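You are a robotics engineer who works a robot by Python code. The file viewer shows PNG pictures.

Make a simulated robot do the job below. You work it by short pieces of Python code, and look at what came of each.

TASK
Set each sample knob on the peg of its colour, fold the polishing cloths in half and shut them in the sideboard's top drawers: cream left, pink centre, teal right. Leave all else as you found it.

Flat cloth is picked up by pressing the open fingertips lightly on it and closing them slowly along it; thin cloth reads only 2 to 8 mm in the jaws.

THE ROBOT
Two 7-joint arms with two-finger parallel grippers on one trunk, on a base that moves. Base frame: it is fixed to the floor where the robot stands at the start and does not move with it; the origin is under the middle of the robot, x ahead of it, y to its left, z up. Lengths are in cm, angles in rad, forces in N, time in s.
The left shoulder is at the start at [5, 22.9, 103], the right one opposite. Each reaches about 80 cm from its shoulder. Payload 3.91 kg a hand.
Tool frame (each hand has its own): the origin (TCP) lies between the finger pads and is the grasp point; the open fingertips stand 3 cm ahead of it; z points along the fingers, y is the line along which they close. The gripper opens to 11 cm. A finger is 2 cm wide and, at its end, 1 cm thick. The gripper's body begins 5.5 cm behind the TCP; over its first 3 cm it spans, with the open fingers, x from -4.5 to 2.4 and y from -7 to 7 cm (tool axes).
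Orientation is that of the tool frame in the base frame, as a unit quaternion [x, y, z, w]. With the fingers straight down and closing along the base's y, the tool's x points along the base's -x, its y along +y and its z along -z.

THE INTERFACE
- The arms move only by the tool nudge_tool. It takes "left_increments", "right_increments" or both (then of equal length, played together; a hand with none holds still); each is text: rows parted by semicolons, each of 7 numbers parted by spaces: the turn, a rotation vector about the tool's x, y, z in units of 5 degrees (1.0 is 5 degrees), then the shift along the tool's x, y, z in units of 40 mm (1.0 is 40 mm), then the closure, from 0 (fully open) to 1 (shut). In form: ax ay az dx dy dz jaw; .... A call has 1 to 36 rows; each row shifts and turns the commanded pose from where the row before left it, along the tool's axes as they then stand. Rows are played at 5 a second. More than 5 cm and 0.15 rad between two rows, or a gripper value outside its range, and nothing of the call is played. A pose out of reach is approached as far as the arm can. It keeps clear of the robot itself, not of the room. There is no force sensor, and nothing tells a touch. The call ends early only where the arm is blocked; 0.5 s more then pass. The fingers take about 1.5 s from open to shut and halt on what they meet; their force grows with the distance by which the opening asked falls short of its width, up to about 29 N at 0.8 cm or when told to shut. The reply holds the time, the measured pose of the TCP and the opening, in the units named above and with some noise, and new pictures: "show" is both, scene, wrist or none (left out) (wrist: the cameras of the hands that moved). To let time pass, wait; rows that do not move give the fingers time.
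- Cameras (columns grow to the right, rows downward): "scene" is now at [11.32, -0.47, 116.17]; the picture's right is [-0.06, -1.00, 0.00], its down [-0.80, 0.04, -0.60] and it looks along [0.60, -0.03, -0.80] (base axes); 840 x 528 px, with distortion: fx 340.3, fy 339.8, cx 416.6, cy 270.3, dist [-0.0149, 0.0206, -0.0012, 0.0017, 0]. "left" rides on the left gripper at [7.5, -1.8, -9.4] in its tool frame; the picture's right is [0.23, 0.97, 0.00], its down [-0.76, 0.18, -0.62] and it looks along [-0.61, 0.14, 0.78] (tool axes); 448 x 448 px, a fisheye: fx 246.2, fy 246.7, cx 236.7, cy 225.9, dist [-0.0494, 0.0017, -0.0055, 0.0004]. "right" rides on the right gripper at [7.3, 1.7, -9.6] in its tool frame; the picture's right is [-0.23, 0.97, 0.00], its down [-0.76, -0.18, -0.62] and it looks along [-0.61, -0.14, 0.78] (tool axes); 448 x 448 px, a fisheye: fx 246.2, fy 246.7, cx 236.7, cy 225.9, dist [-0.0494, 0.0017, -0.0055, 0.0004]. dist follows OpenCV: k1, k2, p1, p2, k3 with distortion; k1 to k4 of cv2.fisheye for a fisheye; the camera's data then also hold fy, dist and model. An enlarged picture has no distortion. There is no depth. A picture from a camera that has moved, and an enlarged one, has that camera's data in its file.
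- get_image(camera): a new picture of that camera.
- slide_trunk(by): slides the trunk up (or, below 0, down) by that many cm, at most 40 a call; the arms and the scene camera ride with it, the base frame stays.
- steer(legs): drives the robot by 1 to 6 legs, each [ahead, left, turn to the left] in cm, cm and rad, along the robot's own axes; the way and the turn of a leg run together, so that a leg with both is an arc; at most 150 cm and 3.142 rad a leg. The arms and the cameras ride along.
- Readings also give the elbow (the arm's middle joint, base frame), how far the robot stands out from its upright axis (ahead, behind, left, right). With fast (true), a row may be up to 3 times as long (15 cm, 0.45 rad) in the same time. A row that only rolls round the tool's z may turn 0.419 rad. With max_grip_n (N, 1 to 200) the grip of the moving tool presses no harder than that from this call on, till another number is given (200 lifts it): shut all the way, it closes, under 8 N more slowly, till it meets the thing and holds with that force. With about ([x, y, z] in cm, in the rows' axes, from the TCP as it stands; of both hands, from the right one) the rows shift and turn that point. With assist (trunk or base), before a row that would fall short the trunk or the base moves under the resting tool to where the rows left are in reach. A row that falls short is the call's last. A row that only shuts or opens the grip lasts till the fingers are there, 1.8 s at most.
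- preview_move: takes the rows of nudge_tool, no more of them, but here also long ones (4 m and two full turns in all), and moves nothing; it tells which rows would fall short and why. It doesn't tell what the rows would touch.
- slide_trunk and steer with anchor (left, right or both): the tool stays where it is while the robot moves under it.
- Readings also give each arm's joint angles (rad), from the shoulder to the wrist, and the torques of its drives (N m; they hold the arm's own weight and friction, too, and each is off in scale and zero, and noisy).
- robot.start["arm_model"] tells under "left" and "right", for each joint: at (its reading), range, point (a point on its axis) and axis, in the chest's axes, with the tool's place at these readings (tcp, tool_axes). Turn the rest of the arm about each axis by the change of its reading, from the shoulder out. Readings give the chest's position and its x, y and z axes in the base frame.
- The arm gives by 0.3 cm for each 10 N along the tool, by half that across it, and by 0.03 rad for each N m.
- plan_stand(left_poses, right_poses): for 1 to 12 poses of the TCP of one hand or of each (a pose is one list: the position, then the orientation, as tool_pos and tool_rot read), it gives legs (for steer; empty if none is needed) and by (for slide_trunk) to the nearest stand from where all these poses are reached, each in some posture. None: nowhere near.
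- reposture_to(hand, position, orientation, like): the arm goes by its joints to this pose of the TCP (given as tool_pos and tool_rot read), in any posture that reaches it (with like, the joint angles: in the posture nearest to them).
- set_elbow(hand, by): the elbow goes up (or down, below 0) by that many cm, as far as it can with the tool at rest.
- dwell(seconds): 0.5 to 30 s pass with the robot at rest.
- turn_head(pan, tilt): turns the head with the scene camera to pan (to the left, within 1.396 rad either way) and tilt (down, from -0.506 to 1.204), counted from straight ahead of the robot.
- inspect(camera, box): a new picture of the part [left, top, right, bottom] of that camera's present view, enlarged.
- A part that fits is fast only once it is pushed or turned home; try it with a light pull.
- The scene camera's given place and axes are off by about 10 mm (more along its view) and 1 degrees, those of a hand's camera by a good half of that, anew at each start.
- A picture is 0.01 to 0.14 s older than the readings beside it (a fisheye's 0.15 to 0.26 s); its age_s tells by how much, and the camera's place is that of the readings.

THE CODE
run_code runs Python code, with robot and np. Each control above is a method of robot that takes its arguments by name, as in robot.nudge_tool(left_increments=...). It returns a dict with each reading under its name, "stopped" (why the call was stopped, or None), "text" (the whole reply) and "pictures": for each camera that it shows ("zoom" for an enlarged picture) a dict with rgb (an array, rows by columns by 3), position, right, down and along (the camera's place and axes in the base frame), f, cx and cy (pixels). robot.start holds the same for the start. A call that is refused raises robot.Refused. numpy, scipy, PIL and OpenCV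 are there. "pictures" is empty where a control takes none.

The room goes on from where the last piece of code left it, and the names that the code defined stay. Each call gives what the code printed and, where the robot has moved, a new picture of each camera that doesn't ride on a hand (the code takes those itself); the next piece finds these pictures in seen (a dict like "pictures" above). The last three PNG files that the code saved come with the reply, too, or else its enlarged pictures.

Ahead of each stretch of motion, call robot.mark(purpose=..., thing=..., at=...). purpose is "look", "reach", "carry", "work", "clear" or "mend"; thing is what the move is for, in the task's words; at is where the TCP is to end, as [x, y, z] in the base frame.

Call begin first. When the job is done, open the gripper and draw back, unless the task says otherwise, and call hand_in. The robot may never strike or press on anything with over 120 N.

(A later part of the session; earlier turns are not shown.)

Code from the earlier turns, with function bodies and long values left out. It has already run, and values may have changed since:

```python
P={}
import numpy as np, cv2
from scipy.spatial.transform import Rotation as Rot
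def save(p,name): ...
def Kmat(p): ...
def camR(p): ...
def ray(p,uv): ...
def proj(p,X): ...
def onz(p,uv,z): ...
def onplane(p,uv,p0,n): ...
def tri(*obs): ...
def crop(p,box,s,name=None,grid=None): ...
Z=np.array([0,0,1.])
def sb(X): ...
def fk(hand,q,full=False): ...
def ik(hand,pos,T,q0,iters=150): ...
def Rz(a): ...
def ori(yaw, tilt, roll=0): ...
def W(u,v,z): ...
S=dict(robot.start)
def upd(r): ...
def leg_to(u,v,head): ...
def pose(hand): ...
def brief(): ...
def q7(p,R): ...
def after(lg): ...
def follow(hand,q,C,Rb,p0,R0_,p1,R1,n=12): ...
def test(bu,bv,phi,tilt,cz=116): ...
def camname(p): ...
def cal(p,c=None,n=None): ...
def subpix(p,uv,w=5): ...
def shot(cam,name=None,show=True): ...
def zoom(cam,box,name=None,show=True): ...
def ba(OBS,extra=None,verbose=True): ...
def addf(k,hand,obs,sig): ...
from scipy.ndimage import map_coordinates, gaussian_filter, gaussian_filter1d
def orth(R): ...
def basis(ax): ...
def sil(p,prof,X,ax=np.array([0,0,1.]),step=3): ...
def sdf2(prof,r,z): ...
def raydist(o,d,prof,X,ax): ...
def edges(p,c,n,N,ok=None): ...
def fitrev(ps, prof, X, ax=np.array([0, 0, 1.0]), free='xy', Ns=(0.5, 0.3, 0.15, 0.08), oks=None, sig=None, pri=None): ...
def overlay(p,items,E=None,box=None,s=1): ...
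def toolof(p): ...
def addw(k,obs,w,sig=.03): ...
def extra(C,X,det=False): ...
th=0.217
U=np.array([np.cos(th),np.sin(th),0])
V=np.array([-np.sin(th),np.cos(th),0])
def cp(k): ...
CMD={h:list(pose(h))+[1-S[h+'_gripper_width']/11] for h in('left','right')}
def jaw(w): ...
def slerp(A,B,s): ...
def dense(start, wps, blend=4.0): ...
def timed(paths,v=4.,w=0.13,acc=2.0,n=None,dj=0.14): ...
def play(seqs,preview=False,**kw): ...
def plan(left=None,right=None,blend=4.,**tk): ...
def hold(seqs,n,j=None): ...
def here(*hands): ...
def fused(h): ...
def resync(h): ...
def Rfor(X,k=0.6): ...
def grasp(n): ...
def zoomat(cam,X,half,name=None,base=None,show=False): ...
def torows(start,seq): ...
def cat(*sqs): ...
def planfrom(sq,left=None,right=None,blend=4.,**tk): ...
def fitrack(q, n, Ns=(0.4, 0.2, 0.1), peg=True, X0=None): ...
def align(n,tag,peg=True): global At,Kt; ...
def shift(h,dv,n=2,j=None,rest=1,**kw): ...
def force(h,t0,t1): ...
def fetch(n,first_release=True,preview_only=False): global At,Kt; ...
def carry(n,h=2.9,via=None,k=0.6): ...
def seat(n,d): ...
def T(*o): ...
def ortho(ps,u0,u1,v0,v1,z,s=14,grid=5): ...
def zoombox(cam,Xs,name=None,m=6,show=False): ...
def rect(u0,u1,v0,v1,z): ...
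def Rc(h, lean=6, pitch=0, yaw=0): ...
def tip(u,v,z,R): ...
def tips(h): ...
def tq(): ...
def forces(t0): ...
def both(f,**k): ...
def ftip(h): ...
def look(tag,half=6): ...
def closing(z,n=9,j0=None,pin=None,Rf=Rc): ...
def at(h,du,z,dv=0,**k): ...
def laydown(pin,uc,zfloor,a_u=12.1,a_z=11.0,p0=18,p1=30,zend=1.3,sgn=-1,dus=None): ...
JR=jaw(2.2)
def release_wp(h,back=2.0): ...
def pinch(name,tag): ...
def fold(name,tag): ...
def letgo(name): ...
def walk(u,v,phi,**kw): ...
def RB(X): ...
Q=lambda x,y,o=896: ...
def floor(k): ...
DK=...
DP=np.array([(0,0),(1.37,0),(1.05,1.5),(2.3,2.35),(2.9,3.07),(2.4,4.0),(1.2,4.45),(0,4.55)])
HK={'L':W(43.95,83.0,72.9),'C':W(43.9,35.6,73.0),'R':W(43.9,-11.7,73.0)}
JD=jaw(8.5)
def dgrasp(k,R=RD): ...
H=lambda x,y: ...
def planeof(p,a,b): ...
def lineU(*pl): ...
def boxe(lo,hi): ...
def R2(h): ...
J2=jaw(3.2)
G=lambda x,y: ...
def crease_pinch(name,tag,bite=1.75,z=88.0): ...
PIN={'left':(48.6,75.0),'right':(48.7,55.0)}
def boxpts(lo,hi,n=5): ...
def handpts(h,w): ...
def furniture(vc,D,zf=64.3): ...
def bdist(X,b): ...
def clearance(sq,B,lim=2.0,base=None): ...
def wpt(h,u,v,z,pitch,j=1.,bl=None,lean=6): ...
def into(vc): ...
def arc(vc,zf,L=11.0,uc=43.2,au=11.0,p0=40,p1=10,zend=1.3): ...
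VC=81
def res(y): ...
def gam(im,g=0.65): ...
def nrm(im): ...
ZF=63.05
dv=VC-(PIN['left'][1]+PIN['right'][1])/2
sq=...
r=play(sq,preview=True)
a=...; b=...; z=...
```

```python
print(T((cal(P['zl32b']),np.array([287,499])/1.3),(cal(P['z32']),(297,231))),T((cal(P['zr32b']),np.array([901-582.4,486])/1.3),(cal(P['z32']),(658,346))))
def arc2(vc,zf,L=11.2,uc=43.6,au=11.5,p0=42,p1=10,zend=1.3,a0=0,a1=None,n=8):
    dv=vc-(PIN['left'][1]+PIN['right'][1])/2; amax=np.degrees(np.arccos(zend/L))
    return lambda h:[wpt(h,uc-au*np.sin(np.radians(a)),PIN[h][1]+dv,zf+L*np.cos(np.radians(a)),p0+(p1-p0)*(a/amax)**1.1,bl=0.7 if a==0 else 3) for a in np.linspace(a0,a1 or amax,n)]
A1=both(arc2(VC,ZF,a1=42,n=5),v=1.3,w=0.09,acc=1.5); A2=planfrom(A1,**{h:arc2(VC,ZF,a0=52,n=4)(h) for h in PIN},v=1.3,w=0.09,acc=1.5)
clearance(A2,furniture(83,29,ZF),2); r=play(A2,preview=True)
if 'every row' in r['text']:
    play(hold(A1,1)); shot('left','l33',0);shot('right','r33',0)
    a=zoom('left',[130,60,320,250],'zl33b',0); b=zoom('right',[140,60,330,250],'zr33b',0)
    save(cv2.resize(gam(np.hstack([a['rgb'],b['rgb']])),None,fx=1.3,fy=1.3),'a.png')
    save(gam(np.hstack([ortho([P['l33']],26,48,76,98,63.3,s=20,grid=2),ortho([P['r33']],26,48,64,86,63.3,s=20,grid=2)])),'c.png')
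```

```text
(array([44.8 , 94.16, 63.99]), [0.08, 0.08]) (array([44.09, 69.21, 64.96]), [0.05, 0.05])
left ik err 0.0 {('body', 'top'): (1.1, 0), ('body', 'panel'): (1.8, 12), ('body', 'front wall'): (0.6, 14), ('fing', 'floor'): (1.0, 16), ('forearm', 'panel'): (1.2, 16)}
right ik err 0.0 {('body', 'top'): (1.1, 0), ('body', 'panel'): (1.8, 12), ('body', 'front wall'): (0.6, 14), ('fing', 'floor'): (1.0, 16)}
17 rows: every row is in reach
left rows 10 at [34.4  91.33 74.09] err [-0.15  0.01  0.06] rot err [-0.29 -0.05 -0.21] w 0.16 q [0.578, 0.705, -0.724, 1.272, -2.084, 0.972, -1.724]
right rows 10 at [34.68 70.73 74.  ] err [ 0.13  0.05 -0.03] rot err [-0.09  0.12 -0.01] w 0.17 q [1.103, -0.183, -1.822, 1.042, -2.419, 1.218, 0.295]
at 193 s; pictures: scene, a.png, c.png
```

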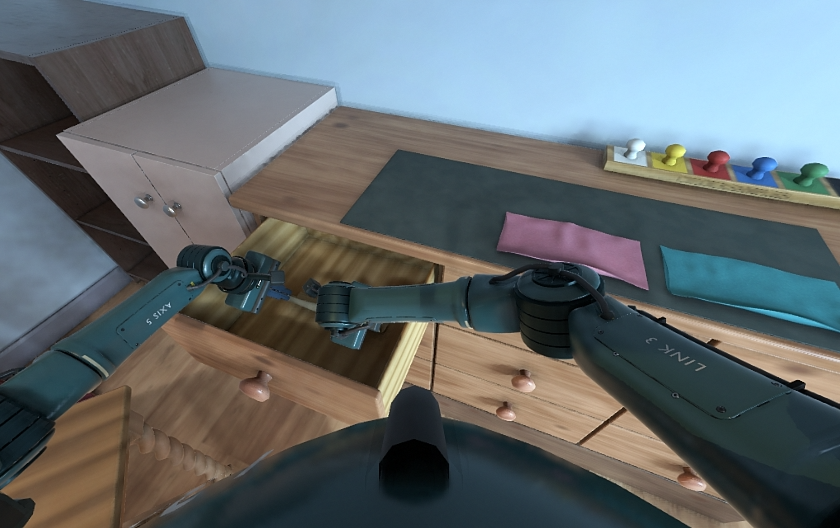

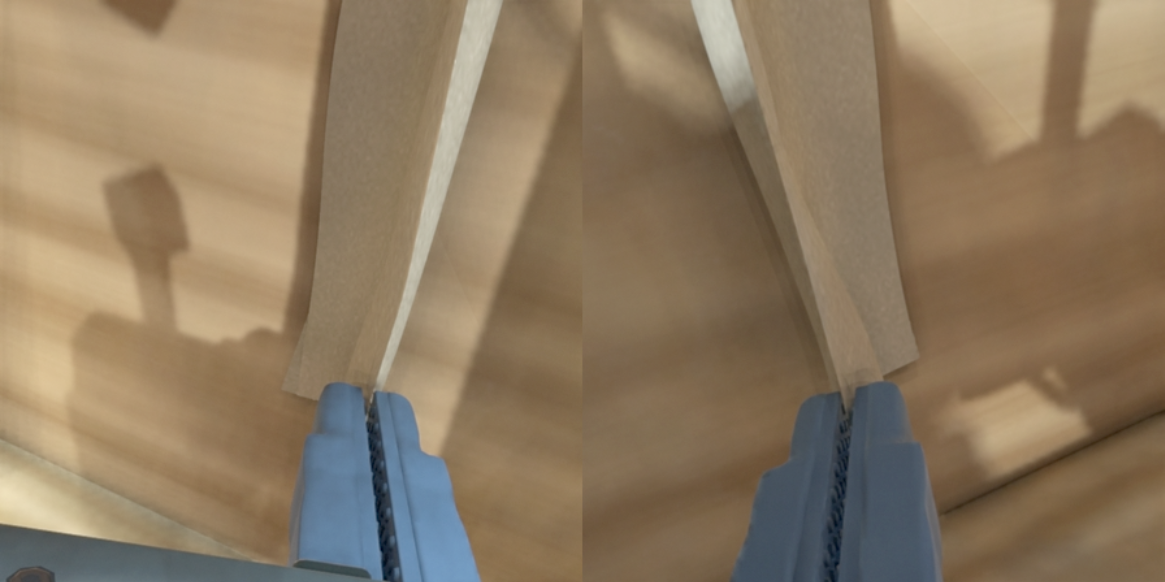

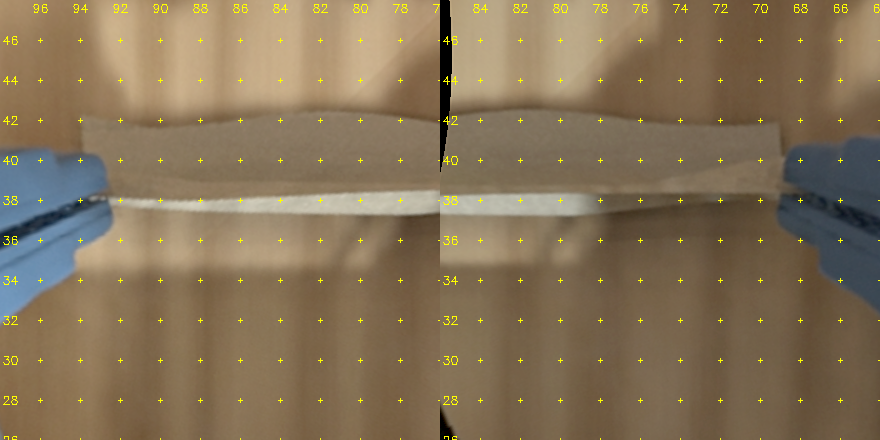

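```python
sq=hold(both(lambda h:[wpt(h,33.6,PIN[h][1]+dv,67.8,14,bl=3),wpt(h,31.2,PIN[h][1]+dv,ZF+1.2,6)],v=1.2,w=0.09,acc=1.5),2)
clearance(sq,furniture(83,29,ZF),2); r=play(sq,preview=True)
def lookin(tag,vc,u0=24,u1=48):
    shot('left','l'+tag,0);shot('right','r'+tag,0)
    a=zoom('left',[130,60,320,250],'zl'+tag+'b',0); b=zoom('right',[140,60,330,250],'zr'+tag+'b',0)
    save(cv2.resize(gam(np.hstack([a['rgb'],b['rgb']])),None,fx=1.3,fy=1.3),'a.png')
    save(gam(np.hstack([ortho([P['l'+tag]],u0,u1,vc-5,vc+17,ZF+.3,s=20,grid=2),ortho([P['r'+tag]],u0,u1,vc-17,vc+5,ZF+.3,s=20,grid=2)])),'c.png')
if 'every row' in r['text']:
    play(sq); print(ftip('left'),ftip('right')); brief(); lookin('34',VC)
    z=zoombox('scene',rect(27,44,66,96,64),'z34'); save(gam(z['rgb']),'b.png')
```

```text
left ik err 0.0 {('body', 'front wall'): (0.8, 7), ('fing', 'floor'): (1.0, 9), ('forearm', 'panel'): (1.5, 9)}
right ik err 0.0 {('body', 'front wall'): (0.8, 7), ('fing', 'floor'): (1.0, 9)}
10 rows: every row is in reach
left rows 10 at [30.88 91.27 67.24] err [-0.01 -0.04  0.02] rot err [-0.27  0.06 -0.17] w 0.16 q [0.689, 0.567, -0.859, 0.958, -2.105, 1.189, -1.763]
right rows 10 at [30.88 70.77 67.38] err [-0.01  0.08  0.16] rot err [-0.08  0.3  -0.2 ] w 0.17 q [0.953, -0.253, -1.7, 0.73, -2.129, 1.058, -0.047]
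[31.22 90.88 64.25] [31.25 71.02 64.38]
t 195.7 base [-6.99 43.81] 0.579 chest [ -6.92  43.89 116.05]
  left [30.88 91.27 67.24] z [ 0.1  -0.11 -0.99] y [-0.99  0.   -0.1 ] w 0.16 q [0.689, 0.567, -0.859, 0.958, -2.105, 1.189, -1.763] elb [ 1.   88.03 96.1 ]
  right [30.88 70.77 67.38] z [ 0.1   0.1  -0.99] y [ 1.  -0.   0.1] w 0.17 q [0.953, -0.253, -1.7, 0.73, -2.129, 1.058, -0.047] elb [24.87 41.65 98.79]
at 196 s; pictures: scene, a.png, c.png, b.png
```

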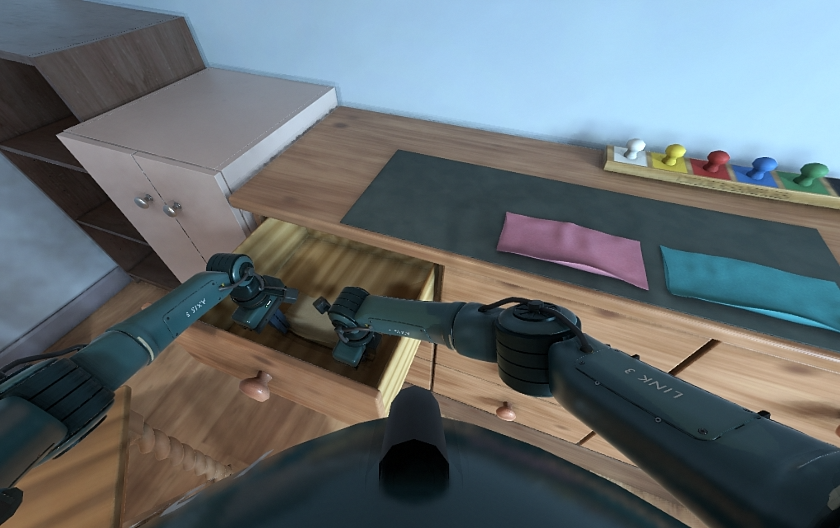

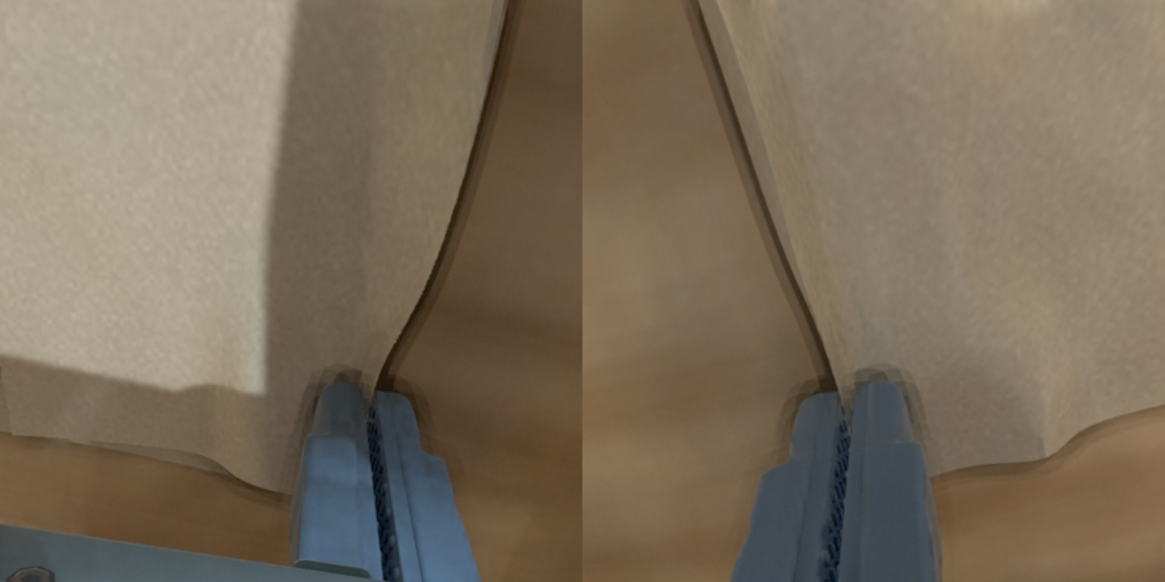

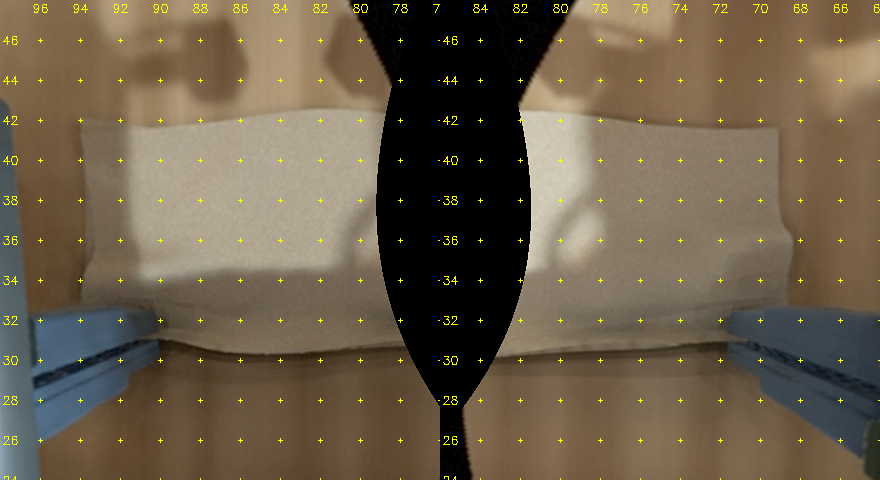

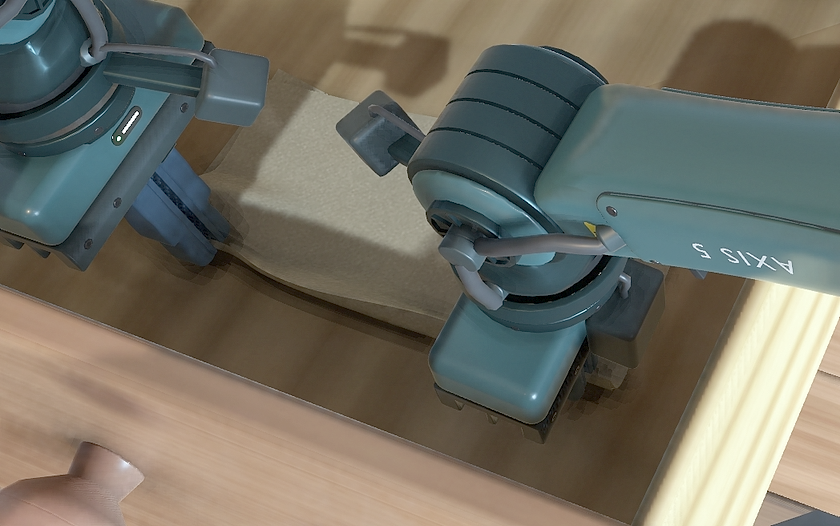

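```python
def out(name,vc,D=29,zl=88,zr=92):
    dv=vc-(PIN['left'][1]+PIN['right'][1])/2
    sq={h:s[1:] for h,s in hold(here('left','right'),2,JR).items()}
    sq=planfrom(sq,**{h:[wpt(h,31.0,PIN[h][1]+dv,ZF+4,3,JR,2),wpt(h,31.5,PIN[h][1]+dv,78,4,JR,4),wpt(h,30,PIN[h][1]+dv,{'left':zl,'right':zr}[h],8,JR)] for h in PIN},v=3,acc=3)
    sq=hold(sq,1); clearance(sq,furniture(DV,D,ZF),1.5); r=play(sq,preview=True)
    if 'every row' in r['text']:
        robot.mark(purpose='clear',thing=name+' polishing cloth',at=list(sq['right'][-1][0])); play(sq)
        z=zoombox('scene',rect(25,47,vc-16,vc+16,ZF),'zo'+name); save(gam(z['rgb']),'b.png')
        ims=[]
        for h in PIN:
            z=zoombox(h,rect(28,45,vc-14,vc+14,ZF),'zo'+h+name,m=3); ims.append(ortho([z],24,48,vc-17,vc+17,ZF+.3,s=18,grid=2))
        save(gam(np.hstack(ims)),'c.png')
DV=83; out('cream',VC)
```

```text
left ik err 0.0 {('body', 'front wall'): (0.8, 0), ('fing', 'floor'): (0.9, 1)}
right ik err 0.0 {('body', 'front wall'): (0.8, 0), ('fing', 'floor'): (0.9, 1)}
16 rows: every row is in reach
left rows 16 at [29.44 91.3  90.88] err [-0.15 -0.01 -0.07] rot err [-0.24  0.18 -0.06] w 2.18 q [0.843, 0.845, -0.691, 1.564, -1.95, 1.684, -1.478]
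right rows 16 at [29.73 70.64 95.03] err [ 0.14 -0.05  0.08] rot err [ 0.1   0.24 -0.05] w 2.19 q [1.408, -0.08, -1.457, 1.396, -1.911, 1.593, 0.236]
at 200 s; pictures: scene, b.png, c.png
```

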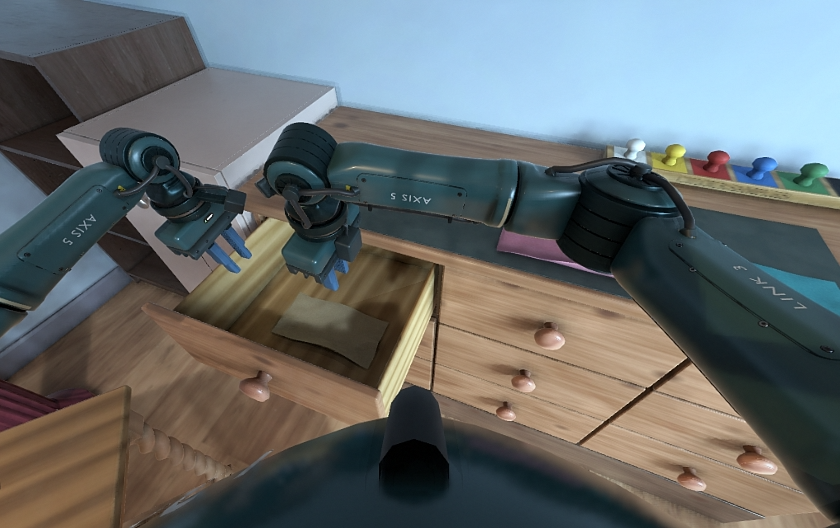

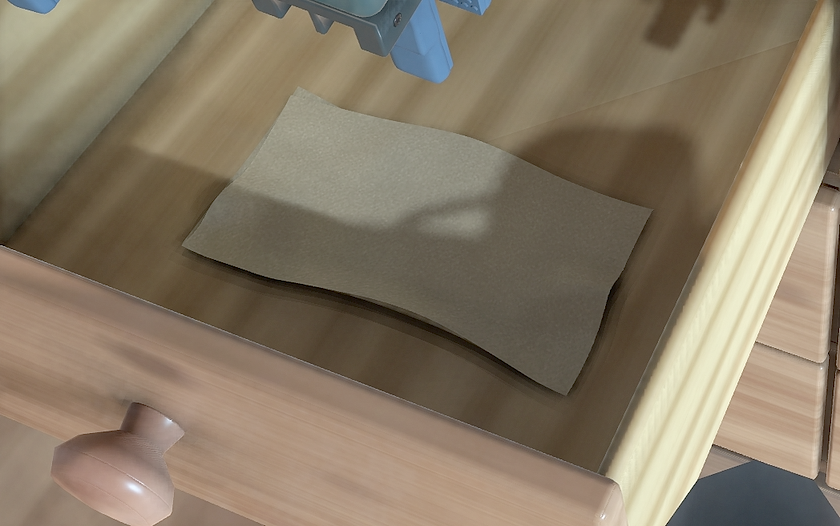

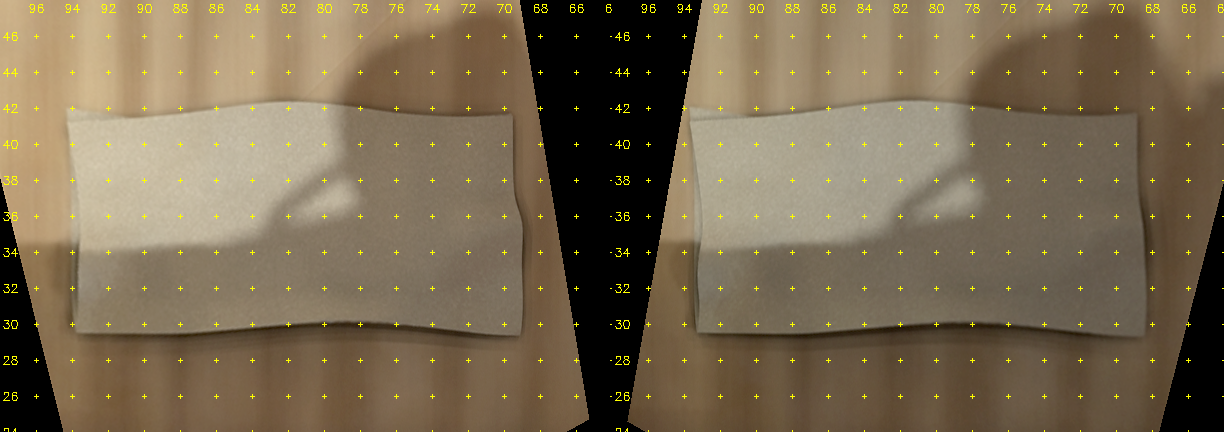

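```python
JS=1.0
def shutpath(h,vp,D,side):
    f=47.3-D
    return [wpt(h,f-3.5,vp+side*5,88,18,jaw(1.2),5),wpt(h,f-4.5,vp,77,45,JS,4),wpt(h,f-2.0,vp,71.5,55,JS,1.5)]
L=plan(left=shutpath('left',75.5,29,1),v=3.4,acc=2.5)['left']
Rr=plan(right=[wpt('right',33,46,95,10,JR)],n=len(L),acc=3)['right']
sq={'left':L,'right':Rr}; clearance(sq,furniture(83,29,ZF),2.5); r=play(sq,preview=True)
push=planfrom({'left':L},left=[wpt('left',45.6,75.5,71.5,55,JS)],v=2.2,acc=2.5); r2=play(push,preview=True)
clearance({'left':L[::2]+[wpt('left',46.85,75.5,71.5,55,JS)]},{k:v for k,v in furniture(83,0,ZF).items() if k in('top','knob','rail')},2.5)
```

```text
left ik err 0.0 {('fing', 'panel'): (1.3, 13)}
right ik err 0.0 {}
14 rows: every row is in reach
30 rows: every row is in reach
left ik err 3.46 {('body', 'knob'): (2.2, 7)}
at 200 s; pictures: scene
```

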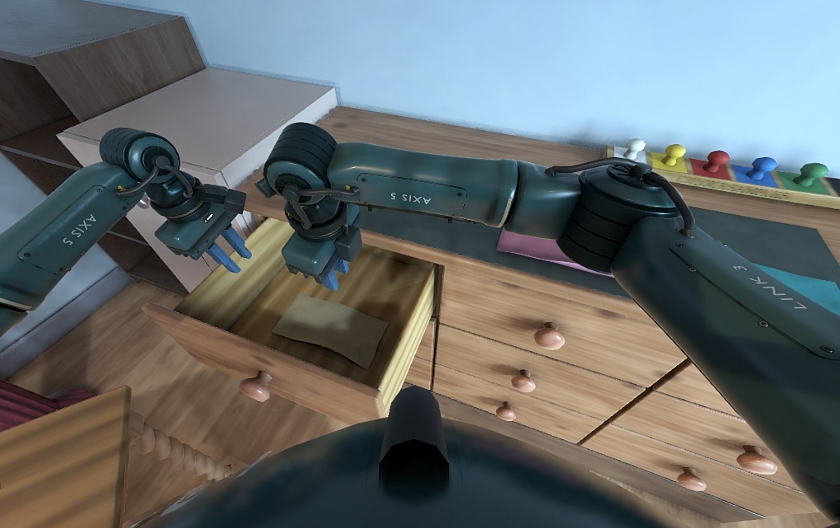

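```python
robot.mark(purpose='reach',thing='left top drawer',at=list(L[-1][0])); play(sq)
def pushshut(h,vp,name):
    robot.mark(purpose='work',thing=name,at=list(wpt(h,46.6,vp,71.5,55)[0]))
    a=plan(**{h:[wpt(h,45.8,vp,71.5,55,JS)]},v=2.2,acc=3)
    a=hold(planfrom(a,**{h:[wpt(h,46.8,vp,71.5,55,JS)]},n=3,acc=1),1); play(a); print(ftip(h))
pushshut('left',75.5,'left top drawer'); brief()
z=zoombox('scene',np.vstack([rect(44,47,52,108,86),rect(44,47,52,108,58)]),'z36',show=True); shot('left','l36');
```

```text
left rows 14 at [13.8  75.92 73.17] err [-0.06  0.11 -0.04] rot err [ 0.06 -0.06 -0.02] w 0.0 q [-0.635, 0.716, -0.241, 2.059, -2.82, 0.265, -1.405]
right rows 14 at [32.6  45.65 98.13] err [ 0.12 -0.04  0.19] rot err [ 0.03 -0.05 -0.06] w 2.19 q [1.384, 0.74, -1.346, 2.232, -1.817, 1.674, 0.232]
left rows 21 at [43.78 75.83 73.27] err [-0.57  0.02  0.06] rot err [ 0.14  0.44 -0.03] w 0.0 q [0.342, 0.211, -0.438, 1.272, -2.59, 0.572, -1.775]
[46.24 75.5  71.42]
t 207.5 base [-7.01 43.69] 0.581 chest [ -7.13  43.75 115.95]
  left [43.78 75.83 73.27] z [ 0.81 -0.1  -0.58] y [-0.58  0.   -0.81] w 0.0 q [0.342, 0.211, -0.438, 1.272, -2.59, 0.572, -1.775] elb [-1.75 76.56 88.02]
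  right [32.4  45.65 98.09] z [ 0.17  0.1  -0.98] y [0.98 0.   0.17] w 2.19 q [1.386, 0.738, -1.346, 2.232, -1.815, 1.676, 0.232] elb [ 35.26  14.54 111.97]
at 208 s; pictures: scene, z36.png, l36.png
```

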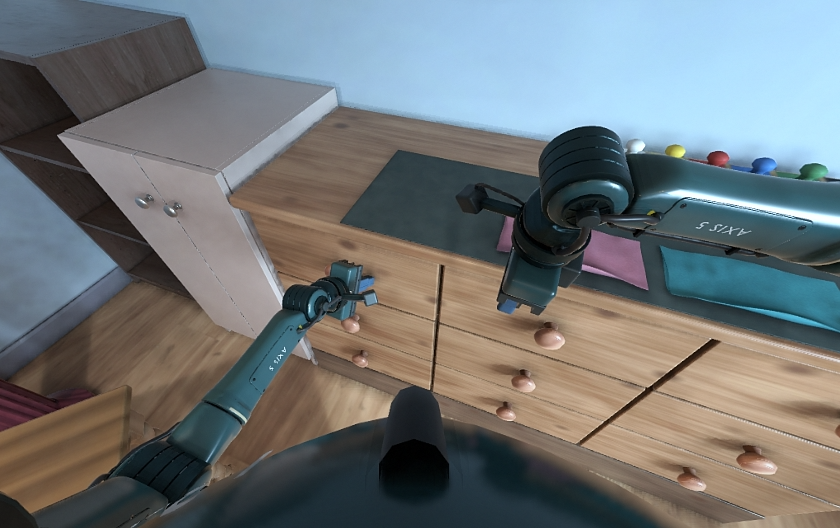

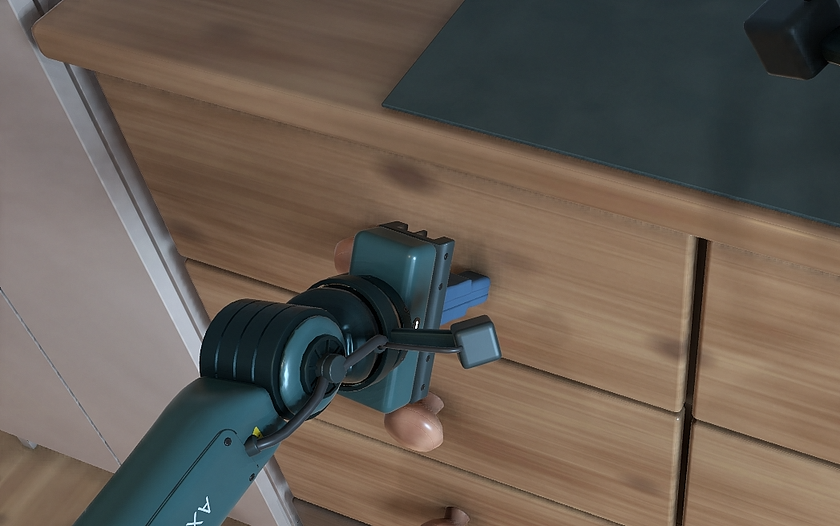

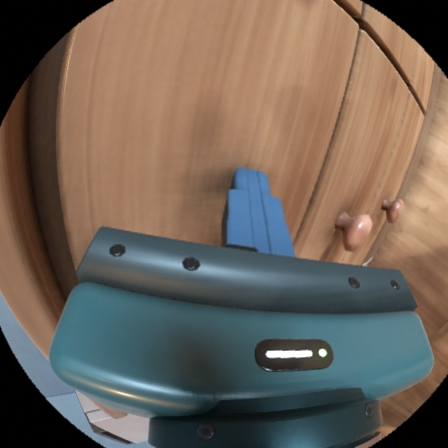

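```python
def RDr(theta,pitch=50): return Rot.from_rotvec(U*np.radians(theta)).as_matrix()@ori(th,np.radians(pitch))
Rn=Rz(0.36)@RDr(-35,45); p0,R0_,j0=CMD['left']
wl=[(p0-6*U+1*Z,R0_,JS,4),(W(32,66,83),Rn,JD)]
sq=plan(left=wl,v=3.4,acc=2.5); clearance(sq,furniture(83,0,ZF),1.0); r=play(sq,preview=True)
if 'every row' in r['text']:
    robot.mark(purpose='clear',thing='left top drawer',at=list(wl[-1][0])); play(sq)
    z=zoomat('scene',W(44.5,82.3,73.7),5,'zd3L'); save(np.hstack([P['zd2L']['rgb'][:,150:650],z['rgb'][:,150:650]]),'a.png')
    for k in('zd2L','zd3L'): print(sb(fitrev([cal(P[k])],DP,W(47,83,72.8),-U,free='xy',Ns=(.4,.2,.1))[0]))
    z=zoombox('scene',rect(46,66,22,52,87.5),'z37p')
    robot.mark(purpose='reach',thing='centre top drawer',at=list(HK['C']))
    walk(-16.5,37,0)
```

```text
left ik err 1.14 {('fing', 'panel'): (0.5, 0)}
11 rows: left hand would fall short: row 9, 10 (row 9: joint 5 at its end (1 is at the shoulder); short by 1.7 cm and 0.105 rad; another posture of the arm reaches the last pose; with assist the robot looks for a place from which the rows are in reach)
at 208 s; pictures: scene
```

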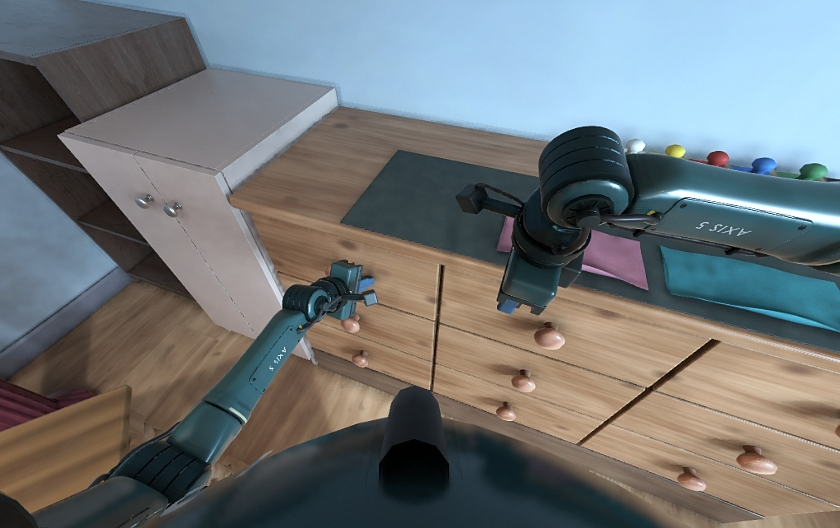

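```python
def asif(base):
    # maps a pose at the future stand to the pose with the same arm posture at the present stand
    C=np.array(S['chest position']); Rb=np.array(S['chest axes']).T; M=Rb@Rz(th+base[2]).T; C2=W(base[0],base[1],C[2])
    return lambda w:(C+M@(w[0]-C2),M@w[1])+tuple(w[2:])
def pv(sq):
    n=len(next(iter(sq.values()))); k=int(np.ceil(n/36)); sub={h:s[::-1][::k][::-1] for h,s in sq.items()}
    return robot.preview_move(**{h+'_increments':'; '.join(torows(CMD[h],s)) for h,s in sub.items()})['text']
f=asif((-16.5,37,0))
for theta in (0,-25,-45,-65,-85):
    for pitch in (42,52):
        Rk=RDr(theta,pitch); g=HK['C']-Rk[:,2]
        w=[(p0-6*U+1*Z,R0_,JS,4),f((g-12*U+6*Z+4*V,Rk,JD)),f((g-5*Rk[:,2],Rk,JD)),f((g,Rk,JD,0)),f((g-29*U,Rk,1.,0)),f((g-29*U-4.5*Rk[:,2],Rk,JD))]
        sq=plan(left=w,v=4,acc=1); print(theta,pitch,len(sq['left']),pv(sq)[:150])
```

```text
0 42 29 left hand would fall short: row 5, 6, 7, 8, 9, 10 (row 5: joint 5 at its end (1 is at the shoulder); short by 1.0 cm and 0.087 rad; another posture of
0 52 29 left hand would fall short: row 4, 5, 6, 7, 8, 9, 10, 11, 12, 13, 17, 18, 19, 20, 21, 22, 23 (row 4: joint 5 at its end (1 is at the shoulder); short 
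-25 42 26 left hand would fall short: row 6, 7, 8, 9, 14, 15, 16, 17, 18, 19, 20, 25 (row 6: joint 5 at its end (1 is at the shoulder); short by 1.3 cm and 0.08
-25 52 26 left hand would fall short: row 5, 6, 7, 8, 9, 10, 14, 15, 16, 17, 18, 19, 20, 21, 22, 23, 24, 25, 26 (row 5: joint 5 at its end (1 is at the shoulder
-45 42 24 left hand would fall short: row 15, 16, 17, 18 (row 15: the arm would meet the robot's body; short by 3.0 cm and 0.0 rad; another posture of the arm r
-45 52 24 left hand would fall short: row 7, 8, 12, 13, 14, 15, 16, 17, 18, 20, 21, 22, 23, 24 (row 7: the arm would meet the robot's body; short by 2.1 cm and 
-65 42 24 left hand would fall short: row 18 (row 18: the arm would meet the robot's body; short by 3.2 cm and 0.0 rad; the last pose is in reach with the trunk
-65 52 24 left hand would fall short: row 15, 16, 17, 18 (row 15: the arm would meet the robot's body; short by 1.3 cm and 0.0 rad; no clear posture reaches the
-85 42 24 left hand would fall short: row 18, 19, 20, 21, 22, 23 (row 18: the arm would meet the robot's body; short by 1.9 cm and 0.0 rad; the last pose is in 
-85 52 24 left hand would fall short: row 17, 18, 19, 20, 21, 22, 23, 24 (row 17: the arm would meet the robot's body; short by 1.0 cm and 0.0 rad; no clear pos
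at 208 s; pictures: scene
```

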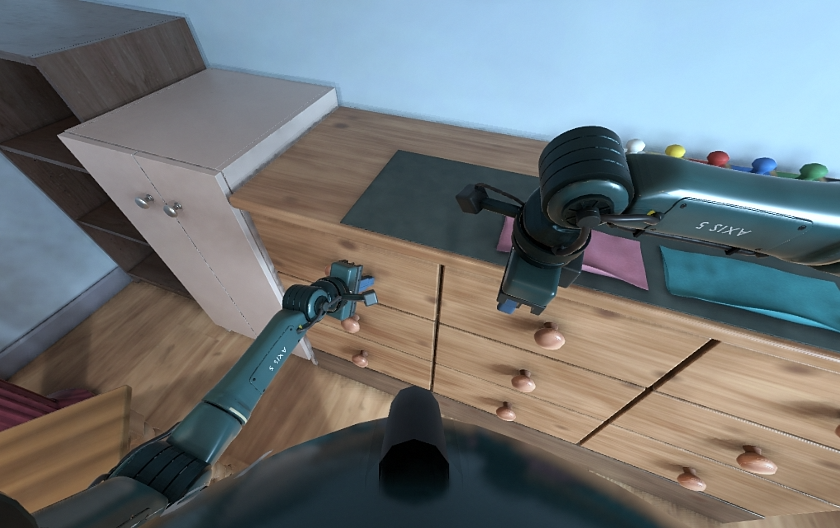

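```python
for theta in (-40,-55,-70):
    for pitch in (30,36):
        Rk=RDr(theta,pitch); g=HK['C']-Rk[:,2]
        w=[(p0-6*U+1*Z,R0_,JS,4),f((g-12*U+6*Z+4*V,Rk,JD)),f((g-5*Rk[:,2],Rk,JD)),f((g,Rk,JD,0)),f((g-29*U,Rk,1.,0)),f((g-29*U-4.5*Rk[:,2],Rk,JD))]
        sq=plan(left=w,v=4,acc=1); print('L',theta,pitch,len(sq['left']),pv(sq)[:150])
for theta in (0,30,50,70):
    for pitch in (36,45):
        Rk=RDr(theta,pitch); g=HK['C']-Rk[:,2]
        w=[f((g-5*Rk[:,2],Rk,JD)),f((g,Rk,JD,0)),f((g-29*U,Rk,1.,0)),f((g-29*U-4.5*Rk[:,2],Rk,JD))]
        sq=plan(right=w,v=4,acc=1); print('R',theta,pitch,len(sq['right']),pv(sq)[:150])
```

```text
L -40 30 25 left hand would fall short: row 18, 19 (row 18: the arm would meet the robot's body; short by 2.3 cm and 0.0 rad; another posture of the arm reaches t
L -40 36 25 left hand would fall short: row 16, 17, 18, 19 (row 16: the arm would meet the robot's body; short by 2.4 cm and 0.0 rad; another posture of the arm r
L -55 30 24 every row is in reach
L -55 36 24 left hand would fall short: row 18 (row 18: the arm would meet the robot's body; short by 2.2 cm and 0.0 rad; another posture of the arm reaches the l
L -70 30 24 left hand would fall short: row 8, 9, 10, 18, 19, 20, 21, 22, 23, 24 (row 8: joint 7 at its end (1 is at the shoulder); short by 0.8 cm and 0.017 rad;
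L -70 36 24 every row is in reach
R 0 36 30 every row is in reach
R 0 45 30 every row is in reach
R 30 36 29 right hand would fall short: row 19, 20, 21, 22, 23 (row 19: joint 5 at its end (1 is at the shoulder); short by 3.6 cm and 0.0 rad; another posture o
R 30 45 29 right hand would fall short: row 13, 14, 15, 16, 17, 18, 19, 20 (row 13: joint 5 at its end (1 is at the shoulder); short by 1.7 cm and 0.105 rad; no 
R 50 36 29 every row is in reach
R 50 45 28 right hand would fall short: row 10, 11, 12, 13, 14, 15, 16, 17, 26, 27, 28 (row 10: joint 5 at its end (1 is at the shoulder); short by 2.3 cm and 0.
R 70 36 28 every row is in reach
R 70 45 28 right hand would fall short: row 8, 9, 10, 11, 12, 13, 14, 15, 16, 23, 24, 25, 26, 27, 28 (row 8: joint 5 at its end (1 is at the shoulder); short by
at 208 s; pictures: scene
```

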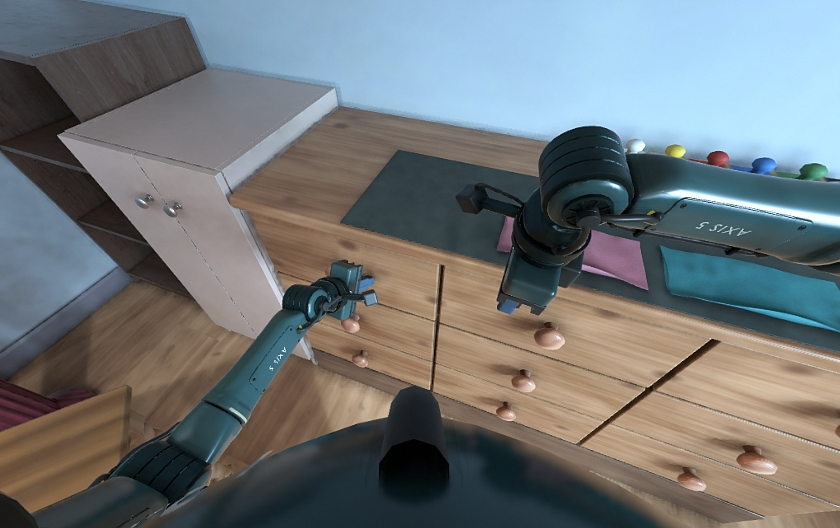

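```python
wl=[(p0-7*U+1*Z,R0_,JS,5),f(wpt('left',28,52,93,10,J2))]
sq=plan(left=wl,v=3.4,acc=2.5); clearance(sq,furniture(83,0,ZF),1.0); r=play(sq,preview=True)
if 'every row' in r['text']:
    robot.mark(purpose='clear',thing='left top drawer',at=list(wl[-1][0])); play(sq)
    z=zoomat('scene',W(44.5,82.3,73.7),5,'zd3L'); save(np.hstack([P['zd2L']['rgb'][:,150:650],z['rgb'][:,150:650]]),'a.png')
    for k in('zd2L','zd3L'): print(sb(fitrev([cal(P[k])],DP,W(47,83,72.8),-U,free='xy',Ns=(.4,.2,.1))[0]))
    z=zoomat('left',W(44.5,82.3,73.7),5,'zd3l'); print(sb(fitrev([cal(z)],DP,W(47,83,72.8),-U,free='xyz',Ns=(.4,.2,.1))[0]))
    robot.mark(purpose='reach',thing='centre top drawer',at=list(HK['C']))
    walk(-16.5,37,0); look('38',9)
```

```text
left ik err 0.0 {('fing', 'panel'): (0.5, 0)}
12 rows: every row is in reach
left rows 12 at [28.55 73.77 95.97] err [ 0.    0.06 -0.02] rot err [0.08 0.17 0.21] w 3.27 q [0.794, 0.527, -0.648, 2.018, -2.175, 2.009, -0.62]
[47.05 82.99 72.8 ]
[47.04 82.99 72.8 ]
[46.67 82.99 72.7 ]
leg [-10.74, -5.04, -0.3635]
t 212.1 base [-16.52  36.82] 0.223 chest [-16.62  36.96 116.05]
  left [27.01 52.35 96.02] z [ 0.18 -0.1  -0.98] y [-0.98 -0.   -0.18] w 3.27 q [0.792, 0.529, -0.646, 2.019, -2.176, 2.005, -0.625] elb [ 8.89 74.63 97.56]
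  right [20.96 24.6  98.07] z [ 0.2   0.04 -0.98] y [ 0.92 -0.35  0.17] w 2.19 q [1.386, 0.738, -1.346, 2.232, -1.813, 1.676, 0.232] elb [ 12.58  -5.56 111.88]
at 212 s; pictures: scene, a.png, w.png
```

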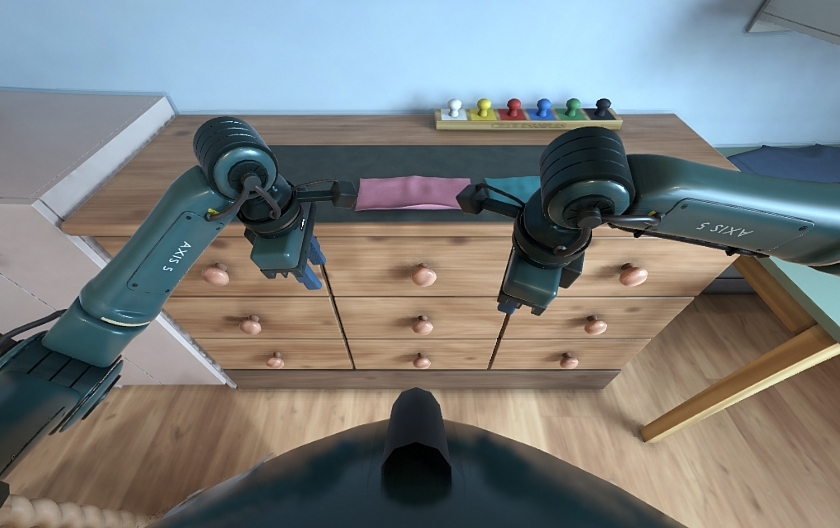

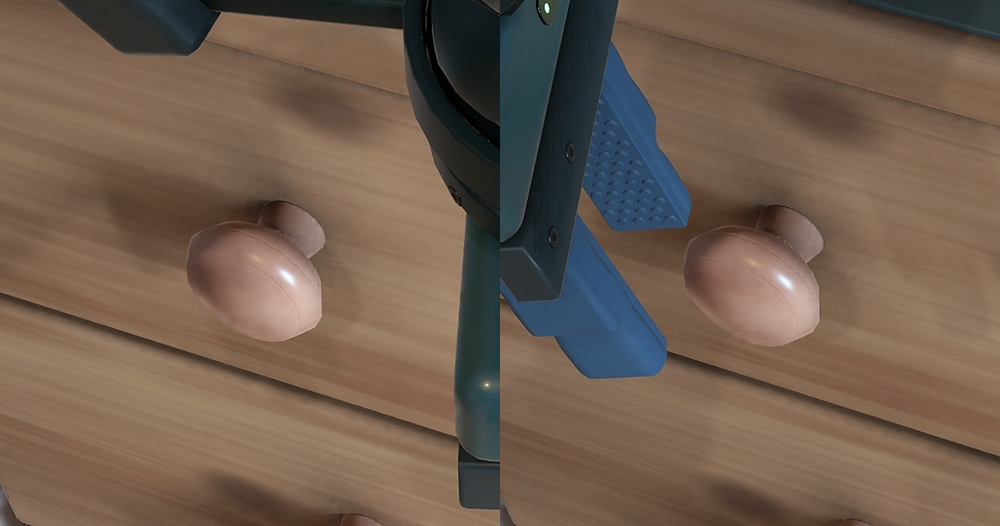

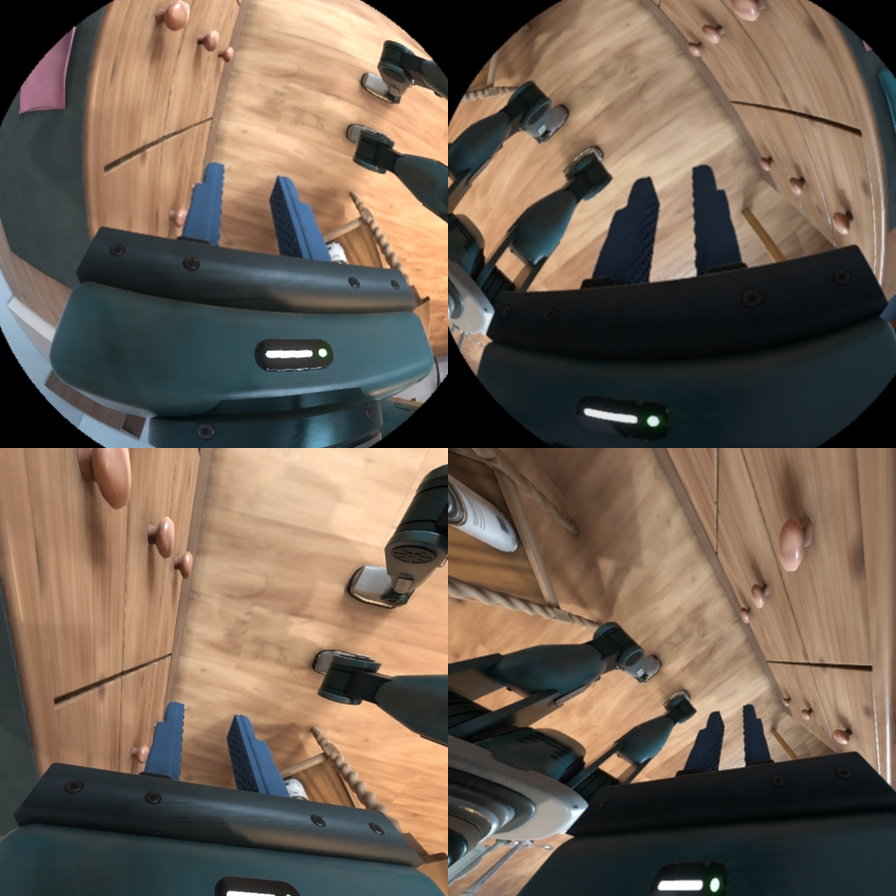

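```python
zc=zoomat('scene',HK['C'],5,'zd4C'); zr_=zoomat('scene',HK['R'],5,'zd4R'); zl=zoomat('left',HK['C'],5,'zd4l'); zr=zoomat('right',HK['C'],5,'zd4r'); zr2=zoomat('right',HK['R'],5,'zd4r2')
X=fitrev([cal(zc),cal(P['zd1C']),cal(P['zd2C'])],DP,HK['C']+3.07*U,-U,free='xyz',Ns=(.5,.3,.15))[0]; print('centre',sb(X))
for z in (zl,zr): print(sb(fitrev([cal(z)],DP,X,-U,free='xyz',Ns=(.5,.3,.15))[0]))
XR=fitrev([cal(zr_),cal(P['z3d']),cal(zr2)],DP,HK['R']+3.07*U,-U,free='xyz',Ns=(.8,.5,.3,.15))[0]; print('right',sb(XR))
save(np.hstack([overlay(cal(zc),[(DP,X,-U)])[:,200:640],overlay(cal(zr_),[(DP,XR,-U)])[:,200:640]]),'a.png')
HK['C']=X-3.07*U+W(.05,-.05,.15); HK['R']=XR-3.07*U+W(.05,-.05,.15); DK['C']=X; DK['R']=XR
RK=RDr(55,38); g=dgrasp('C',RK); pre=g-5*RK[:,2]
sq=hold(plan(right=[(pre-3*RK[:,2]-2*U+1*Z,RK,JD,4),(pre,RK,JD)],v=3.6,acc=2.5),2)
full=planfrom(sq,right=[(g,RK,JD)],v=2.2,acc=1.5); clearance(full,furniture(35.6,0,ZF),2.5)
print(pv(planfrom(full,right=[(g-29*U,RK,1.,0),(g-29*U-4.5*RK[:,2],RK,JD)],v=4))); print(pv(sq))
```

```text
centre [46.95 35.56 72.92]
[47.   35.57 73.02]
[46.76 35.15 73.34]
right [ 47.12 -11.91  72.74]
right ik err 0.0 {('body', 'top'): (2.0, 21), ('fing', 'panel'): (1.3, 22), ('fing', 'knob'): (0.1, 22)}
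every row is in reach
every row is in reach
at 212 s; pictures: scene, a.png
```

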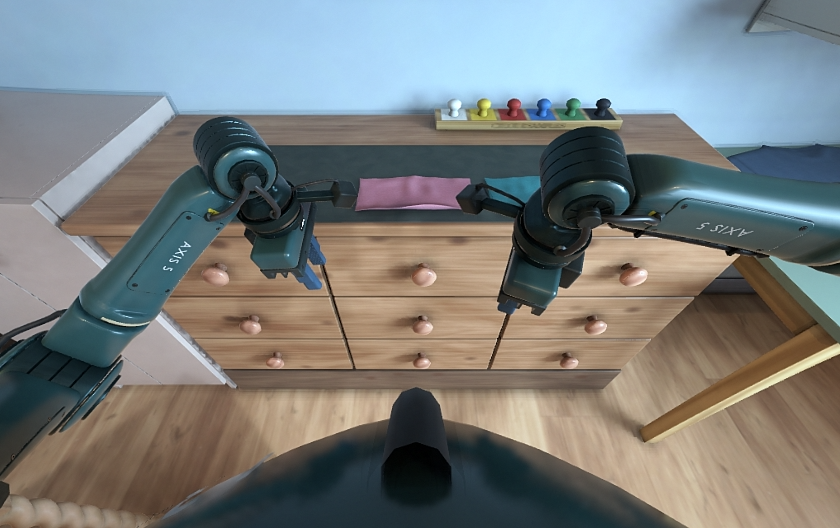

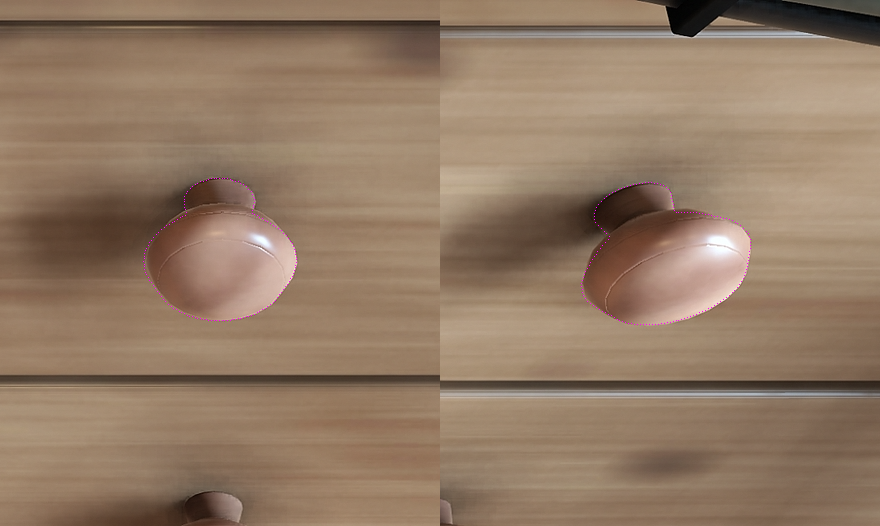

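```python
def grab(h,k,name,sq):
    robot.mark(purpose='reach',thing=name,at=list(dgrasp(k,RK))); play(sq)
    b=shot(h); z=zoomat(h,HK[k],5,None,b); q=cal(z)
    X,_,m,E=fitrev([q],DP,HK[k]+3.07*U,-U,free='xyz',Ns=(.5,.25,.12)); d=X-3.07*U-HK[k]; print('knob off by',sb(d),round(m,3))
    save(np.hstack([b['rgb'],overlay(q,[(DP,X,-U)])]),'a.png')
    if np.linalg.norm(d)>0.8: return False
    HK[k]=HK[k]+0.7*d; g=dgrasp(k,RK)
    s=hold(plan(**{h:[(g,RK,JD)]},v=2.2,acc=1.5),1); s=hold(s,1,1.0); s=hold(s,1); play(s,max_grip_n=200)
    return 5.4<S[h+'_gripper_width']<6.0
ok=grab('right','C','centre top drawer',sq); print(ok)
```

```text
right rows 19 at [40.16 31.74 75.76] err [-0.08  0.11 -0.03] rot err [-0.06 -0.04  0.04] w 8.54 q [0.827, 0.52, -1.442, 1.283, -2.569, 0.07, -1.538]
knob off by [0.16 0.12 0.03] 0.014
right rows 7 at [43.51 35.14 73.33] err [ 0.08  0.19 -0.22] rot err [-0.07  0.09  0.1 ] w 5.76 q [0.918, 0.326, -1.588, 0.986, -2.503, -0.051, -1.492]
True
at 219 s; pictures: scene, a.png
```

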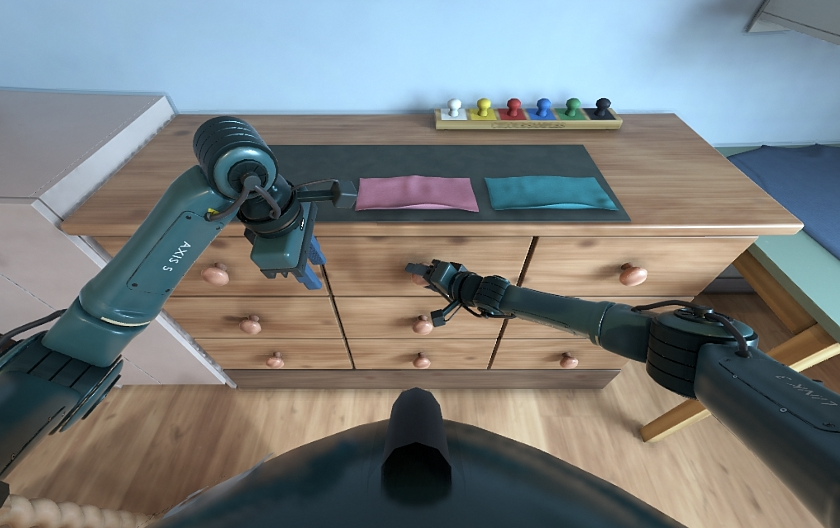

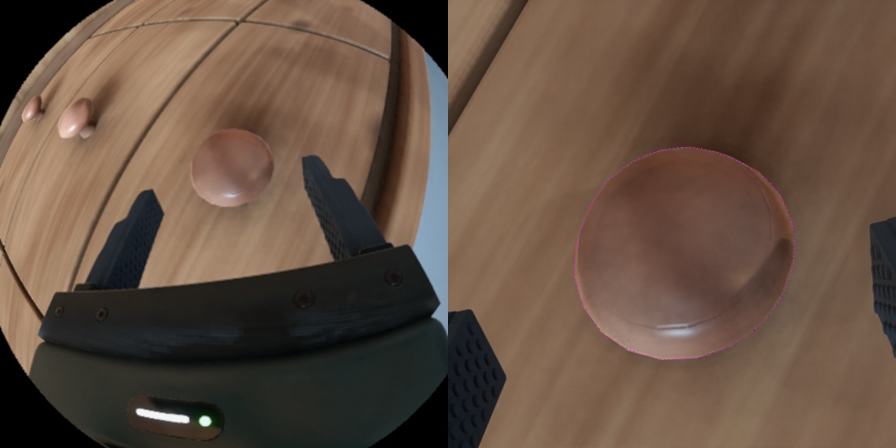

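```python
def pull(h,k,name,D=29):
    g=CMD[h][0].copy(); robot.mark(purpose='work',thing=name,at=list(g-D*U))
    a=plan(**{h:[(g-1.5*U,RK,1.)]},n=2,acc=1); t=pv(planfrom(a,**{h:[(g-D*U,RK,1.)]},v=2.4,acc=2.5)); print(t)
    if 'every row' not in t: return
    play(a)
    if sb(pose(h)[0]-CMD[h][0])[0]>0.6: print('it resists'); return
    play(hold(plan(**{h:[(g-D*U,RK,1.)]},v=2.4,acc=2.5),1)); brief()
    vc=sb(HK[k])[1]; zoombox('scene',np.vstack([rect(18,47,vc-24,vc+24,84),rect(25,47,vc-24,vc+24,63)]),'zopen'+k,show=True)
    save(np.hstack([shot('left','lopen'+k,0)['rgb'],shot('right','ropen'+k,0)['rgb']]),'w.png')
pull('right','C','centre top drawer')
```

```text
every row is in reach
right rows 2 at [42.2  35.16 73.63] err [0.27 0.21 0.08] rot err [-0.28  0.01 -0.16] w 5.76 q [0.853, 0.36, -1.491, 1.065, -2.539, 0.009, -1.546]
right rows 15 at [14.66 35.07 73.55] err [0.23 0.12 0.  ] rot err [-0.4  -0.06 -0.24] w 5.76 q [-0.382, 0.312, -0.562, 1.944, -2.693, 0.396, -2.442]
t 223.0 base [-16.56  36.8 ] 0.221 chest [-16.62  36.94 116.09]
  left [27.01 52.33 95.98] z [ 0.18 -0.11 -0.98] y [-0.98 -0.   -0.18] w 3.27 q [0.791, 0.529, -0.646, 2.019, -2.178, 2.004, -0.625] elb [ 8.95 74.35 97.78]
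  right [14.66 35.07 73.55] z [ 0.62  0.64 -0.46] y [0.   0.58 0.82] w 5.76 q [-0.382, 0.312, -0.562, 1.944, -2.693, 0.396, -2.442] elb [-20.94   5.6   87.63]
at 223 s; pictures: scene, zopenC.png, w.png
```

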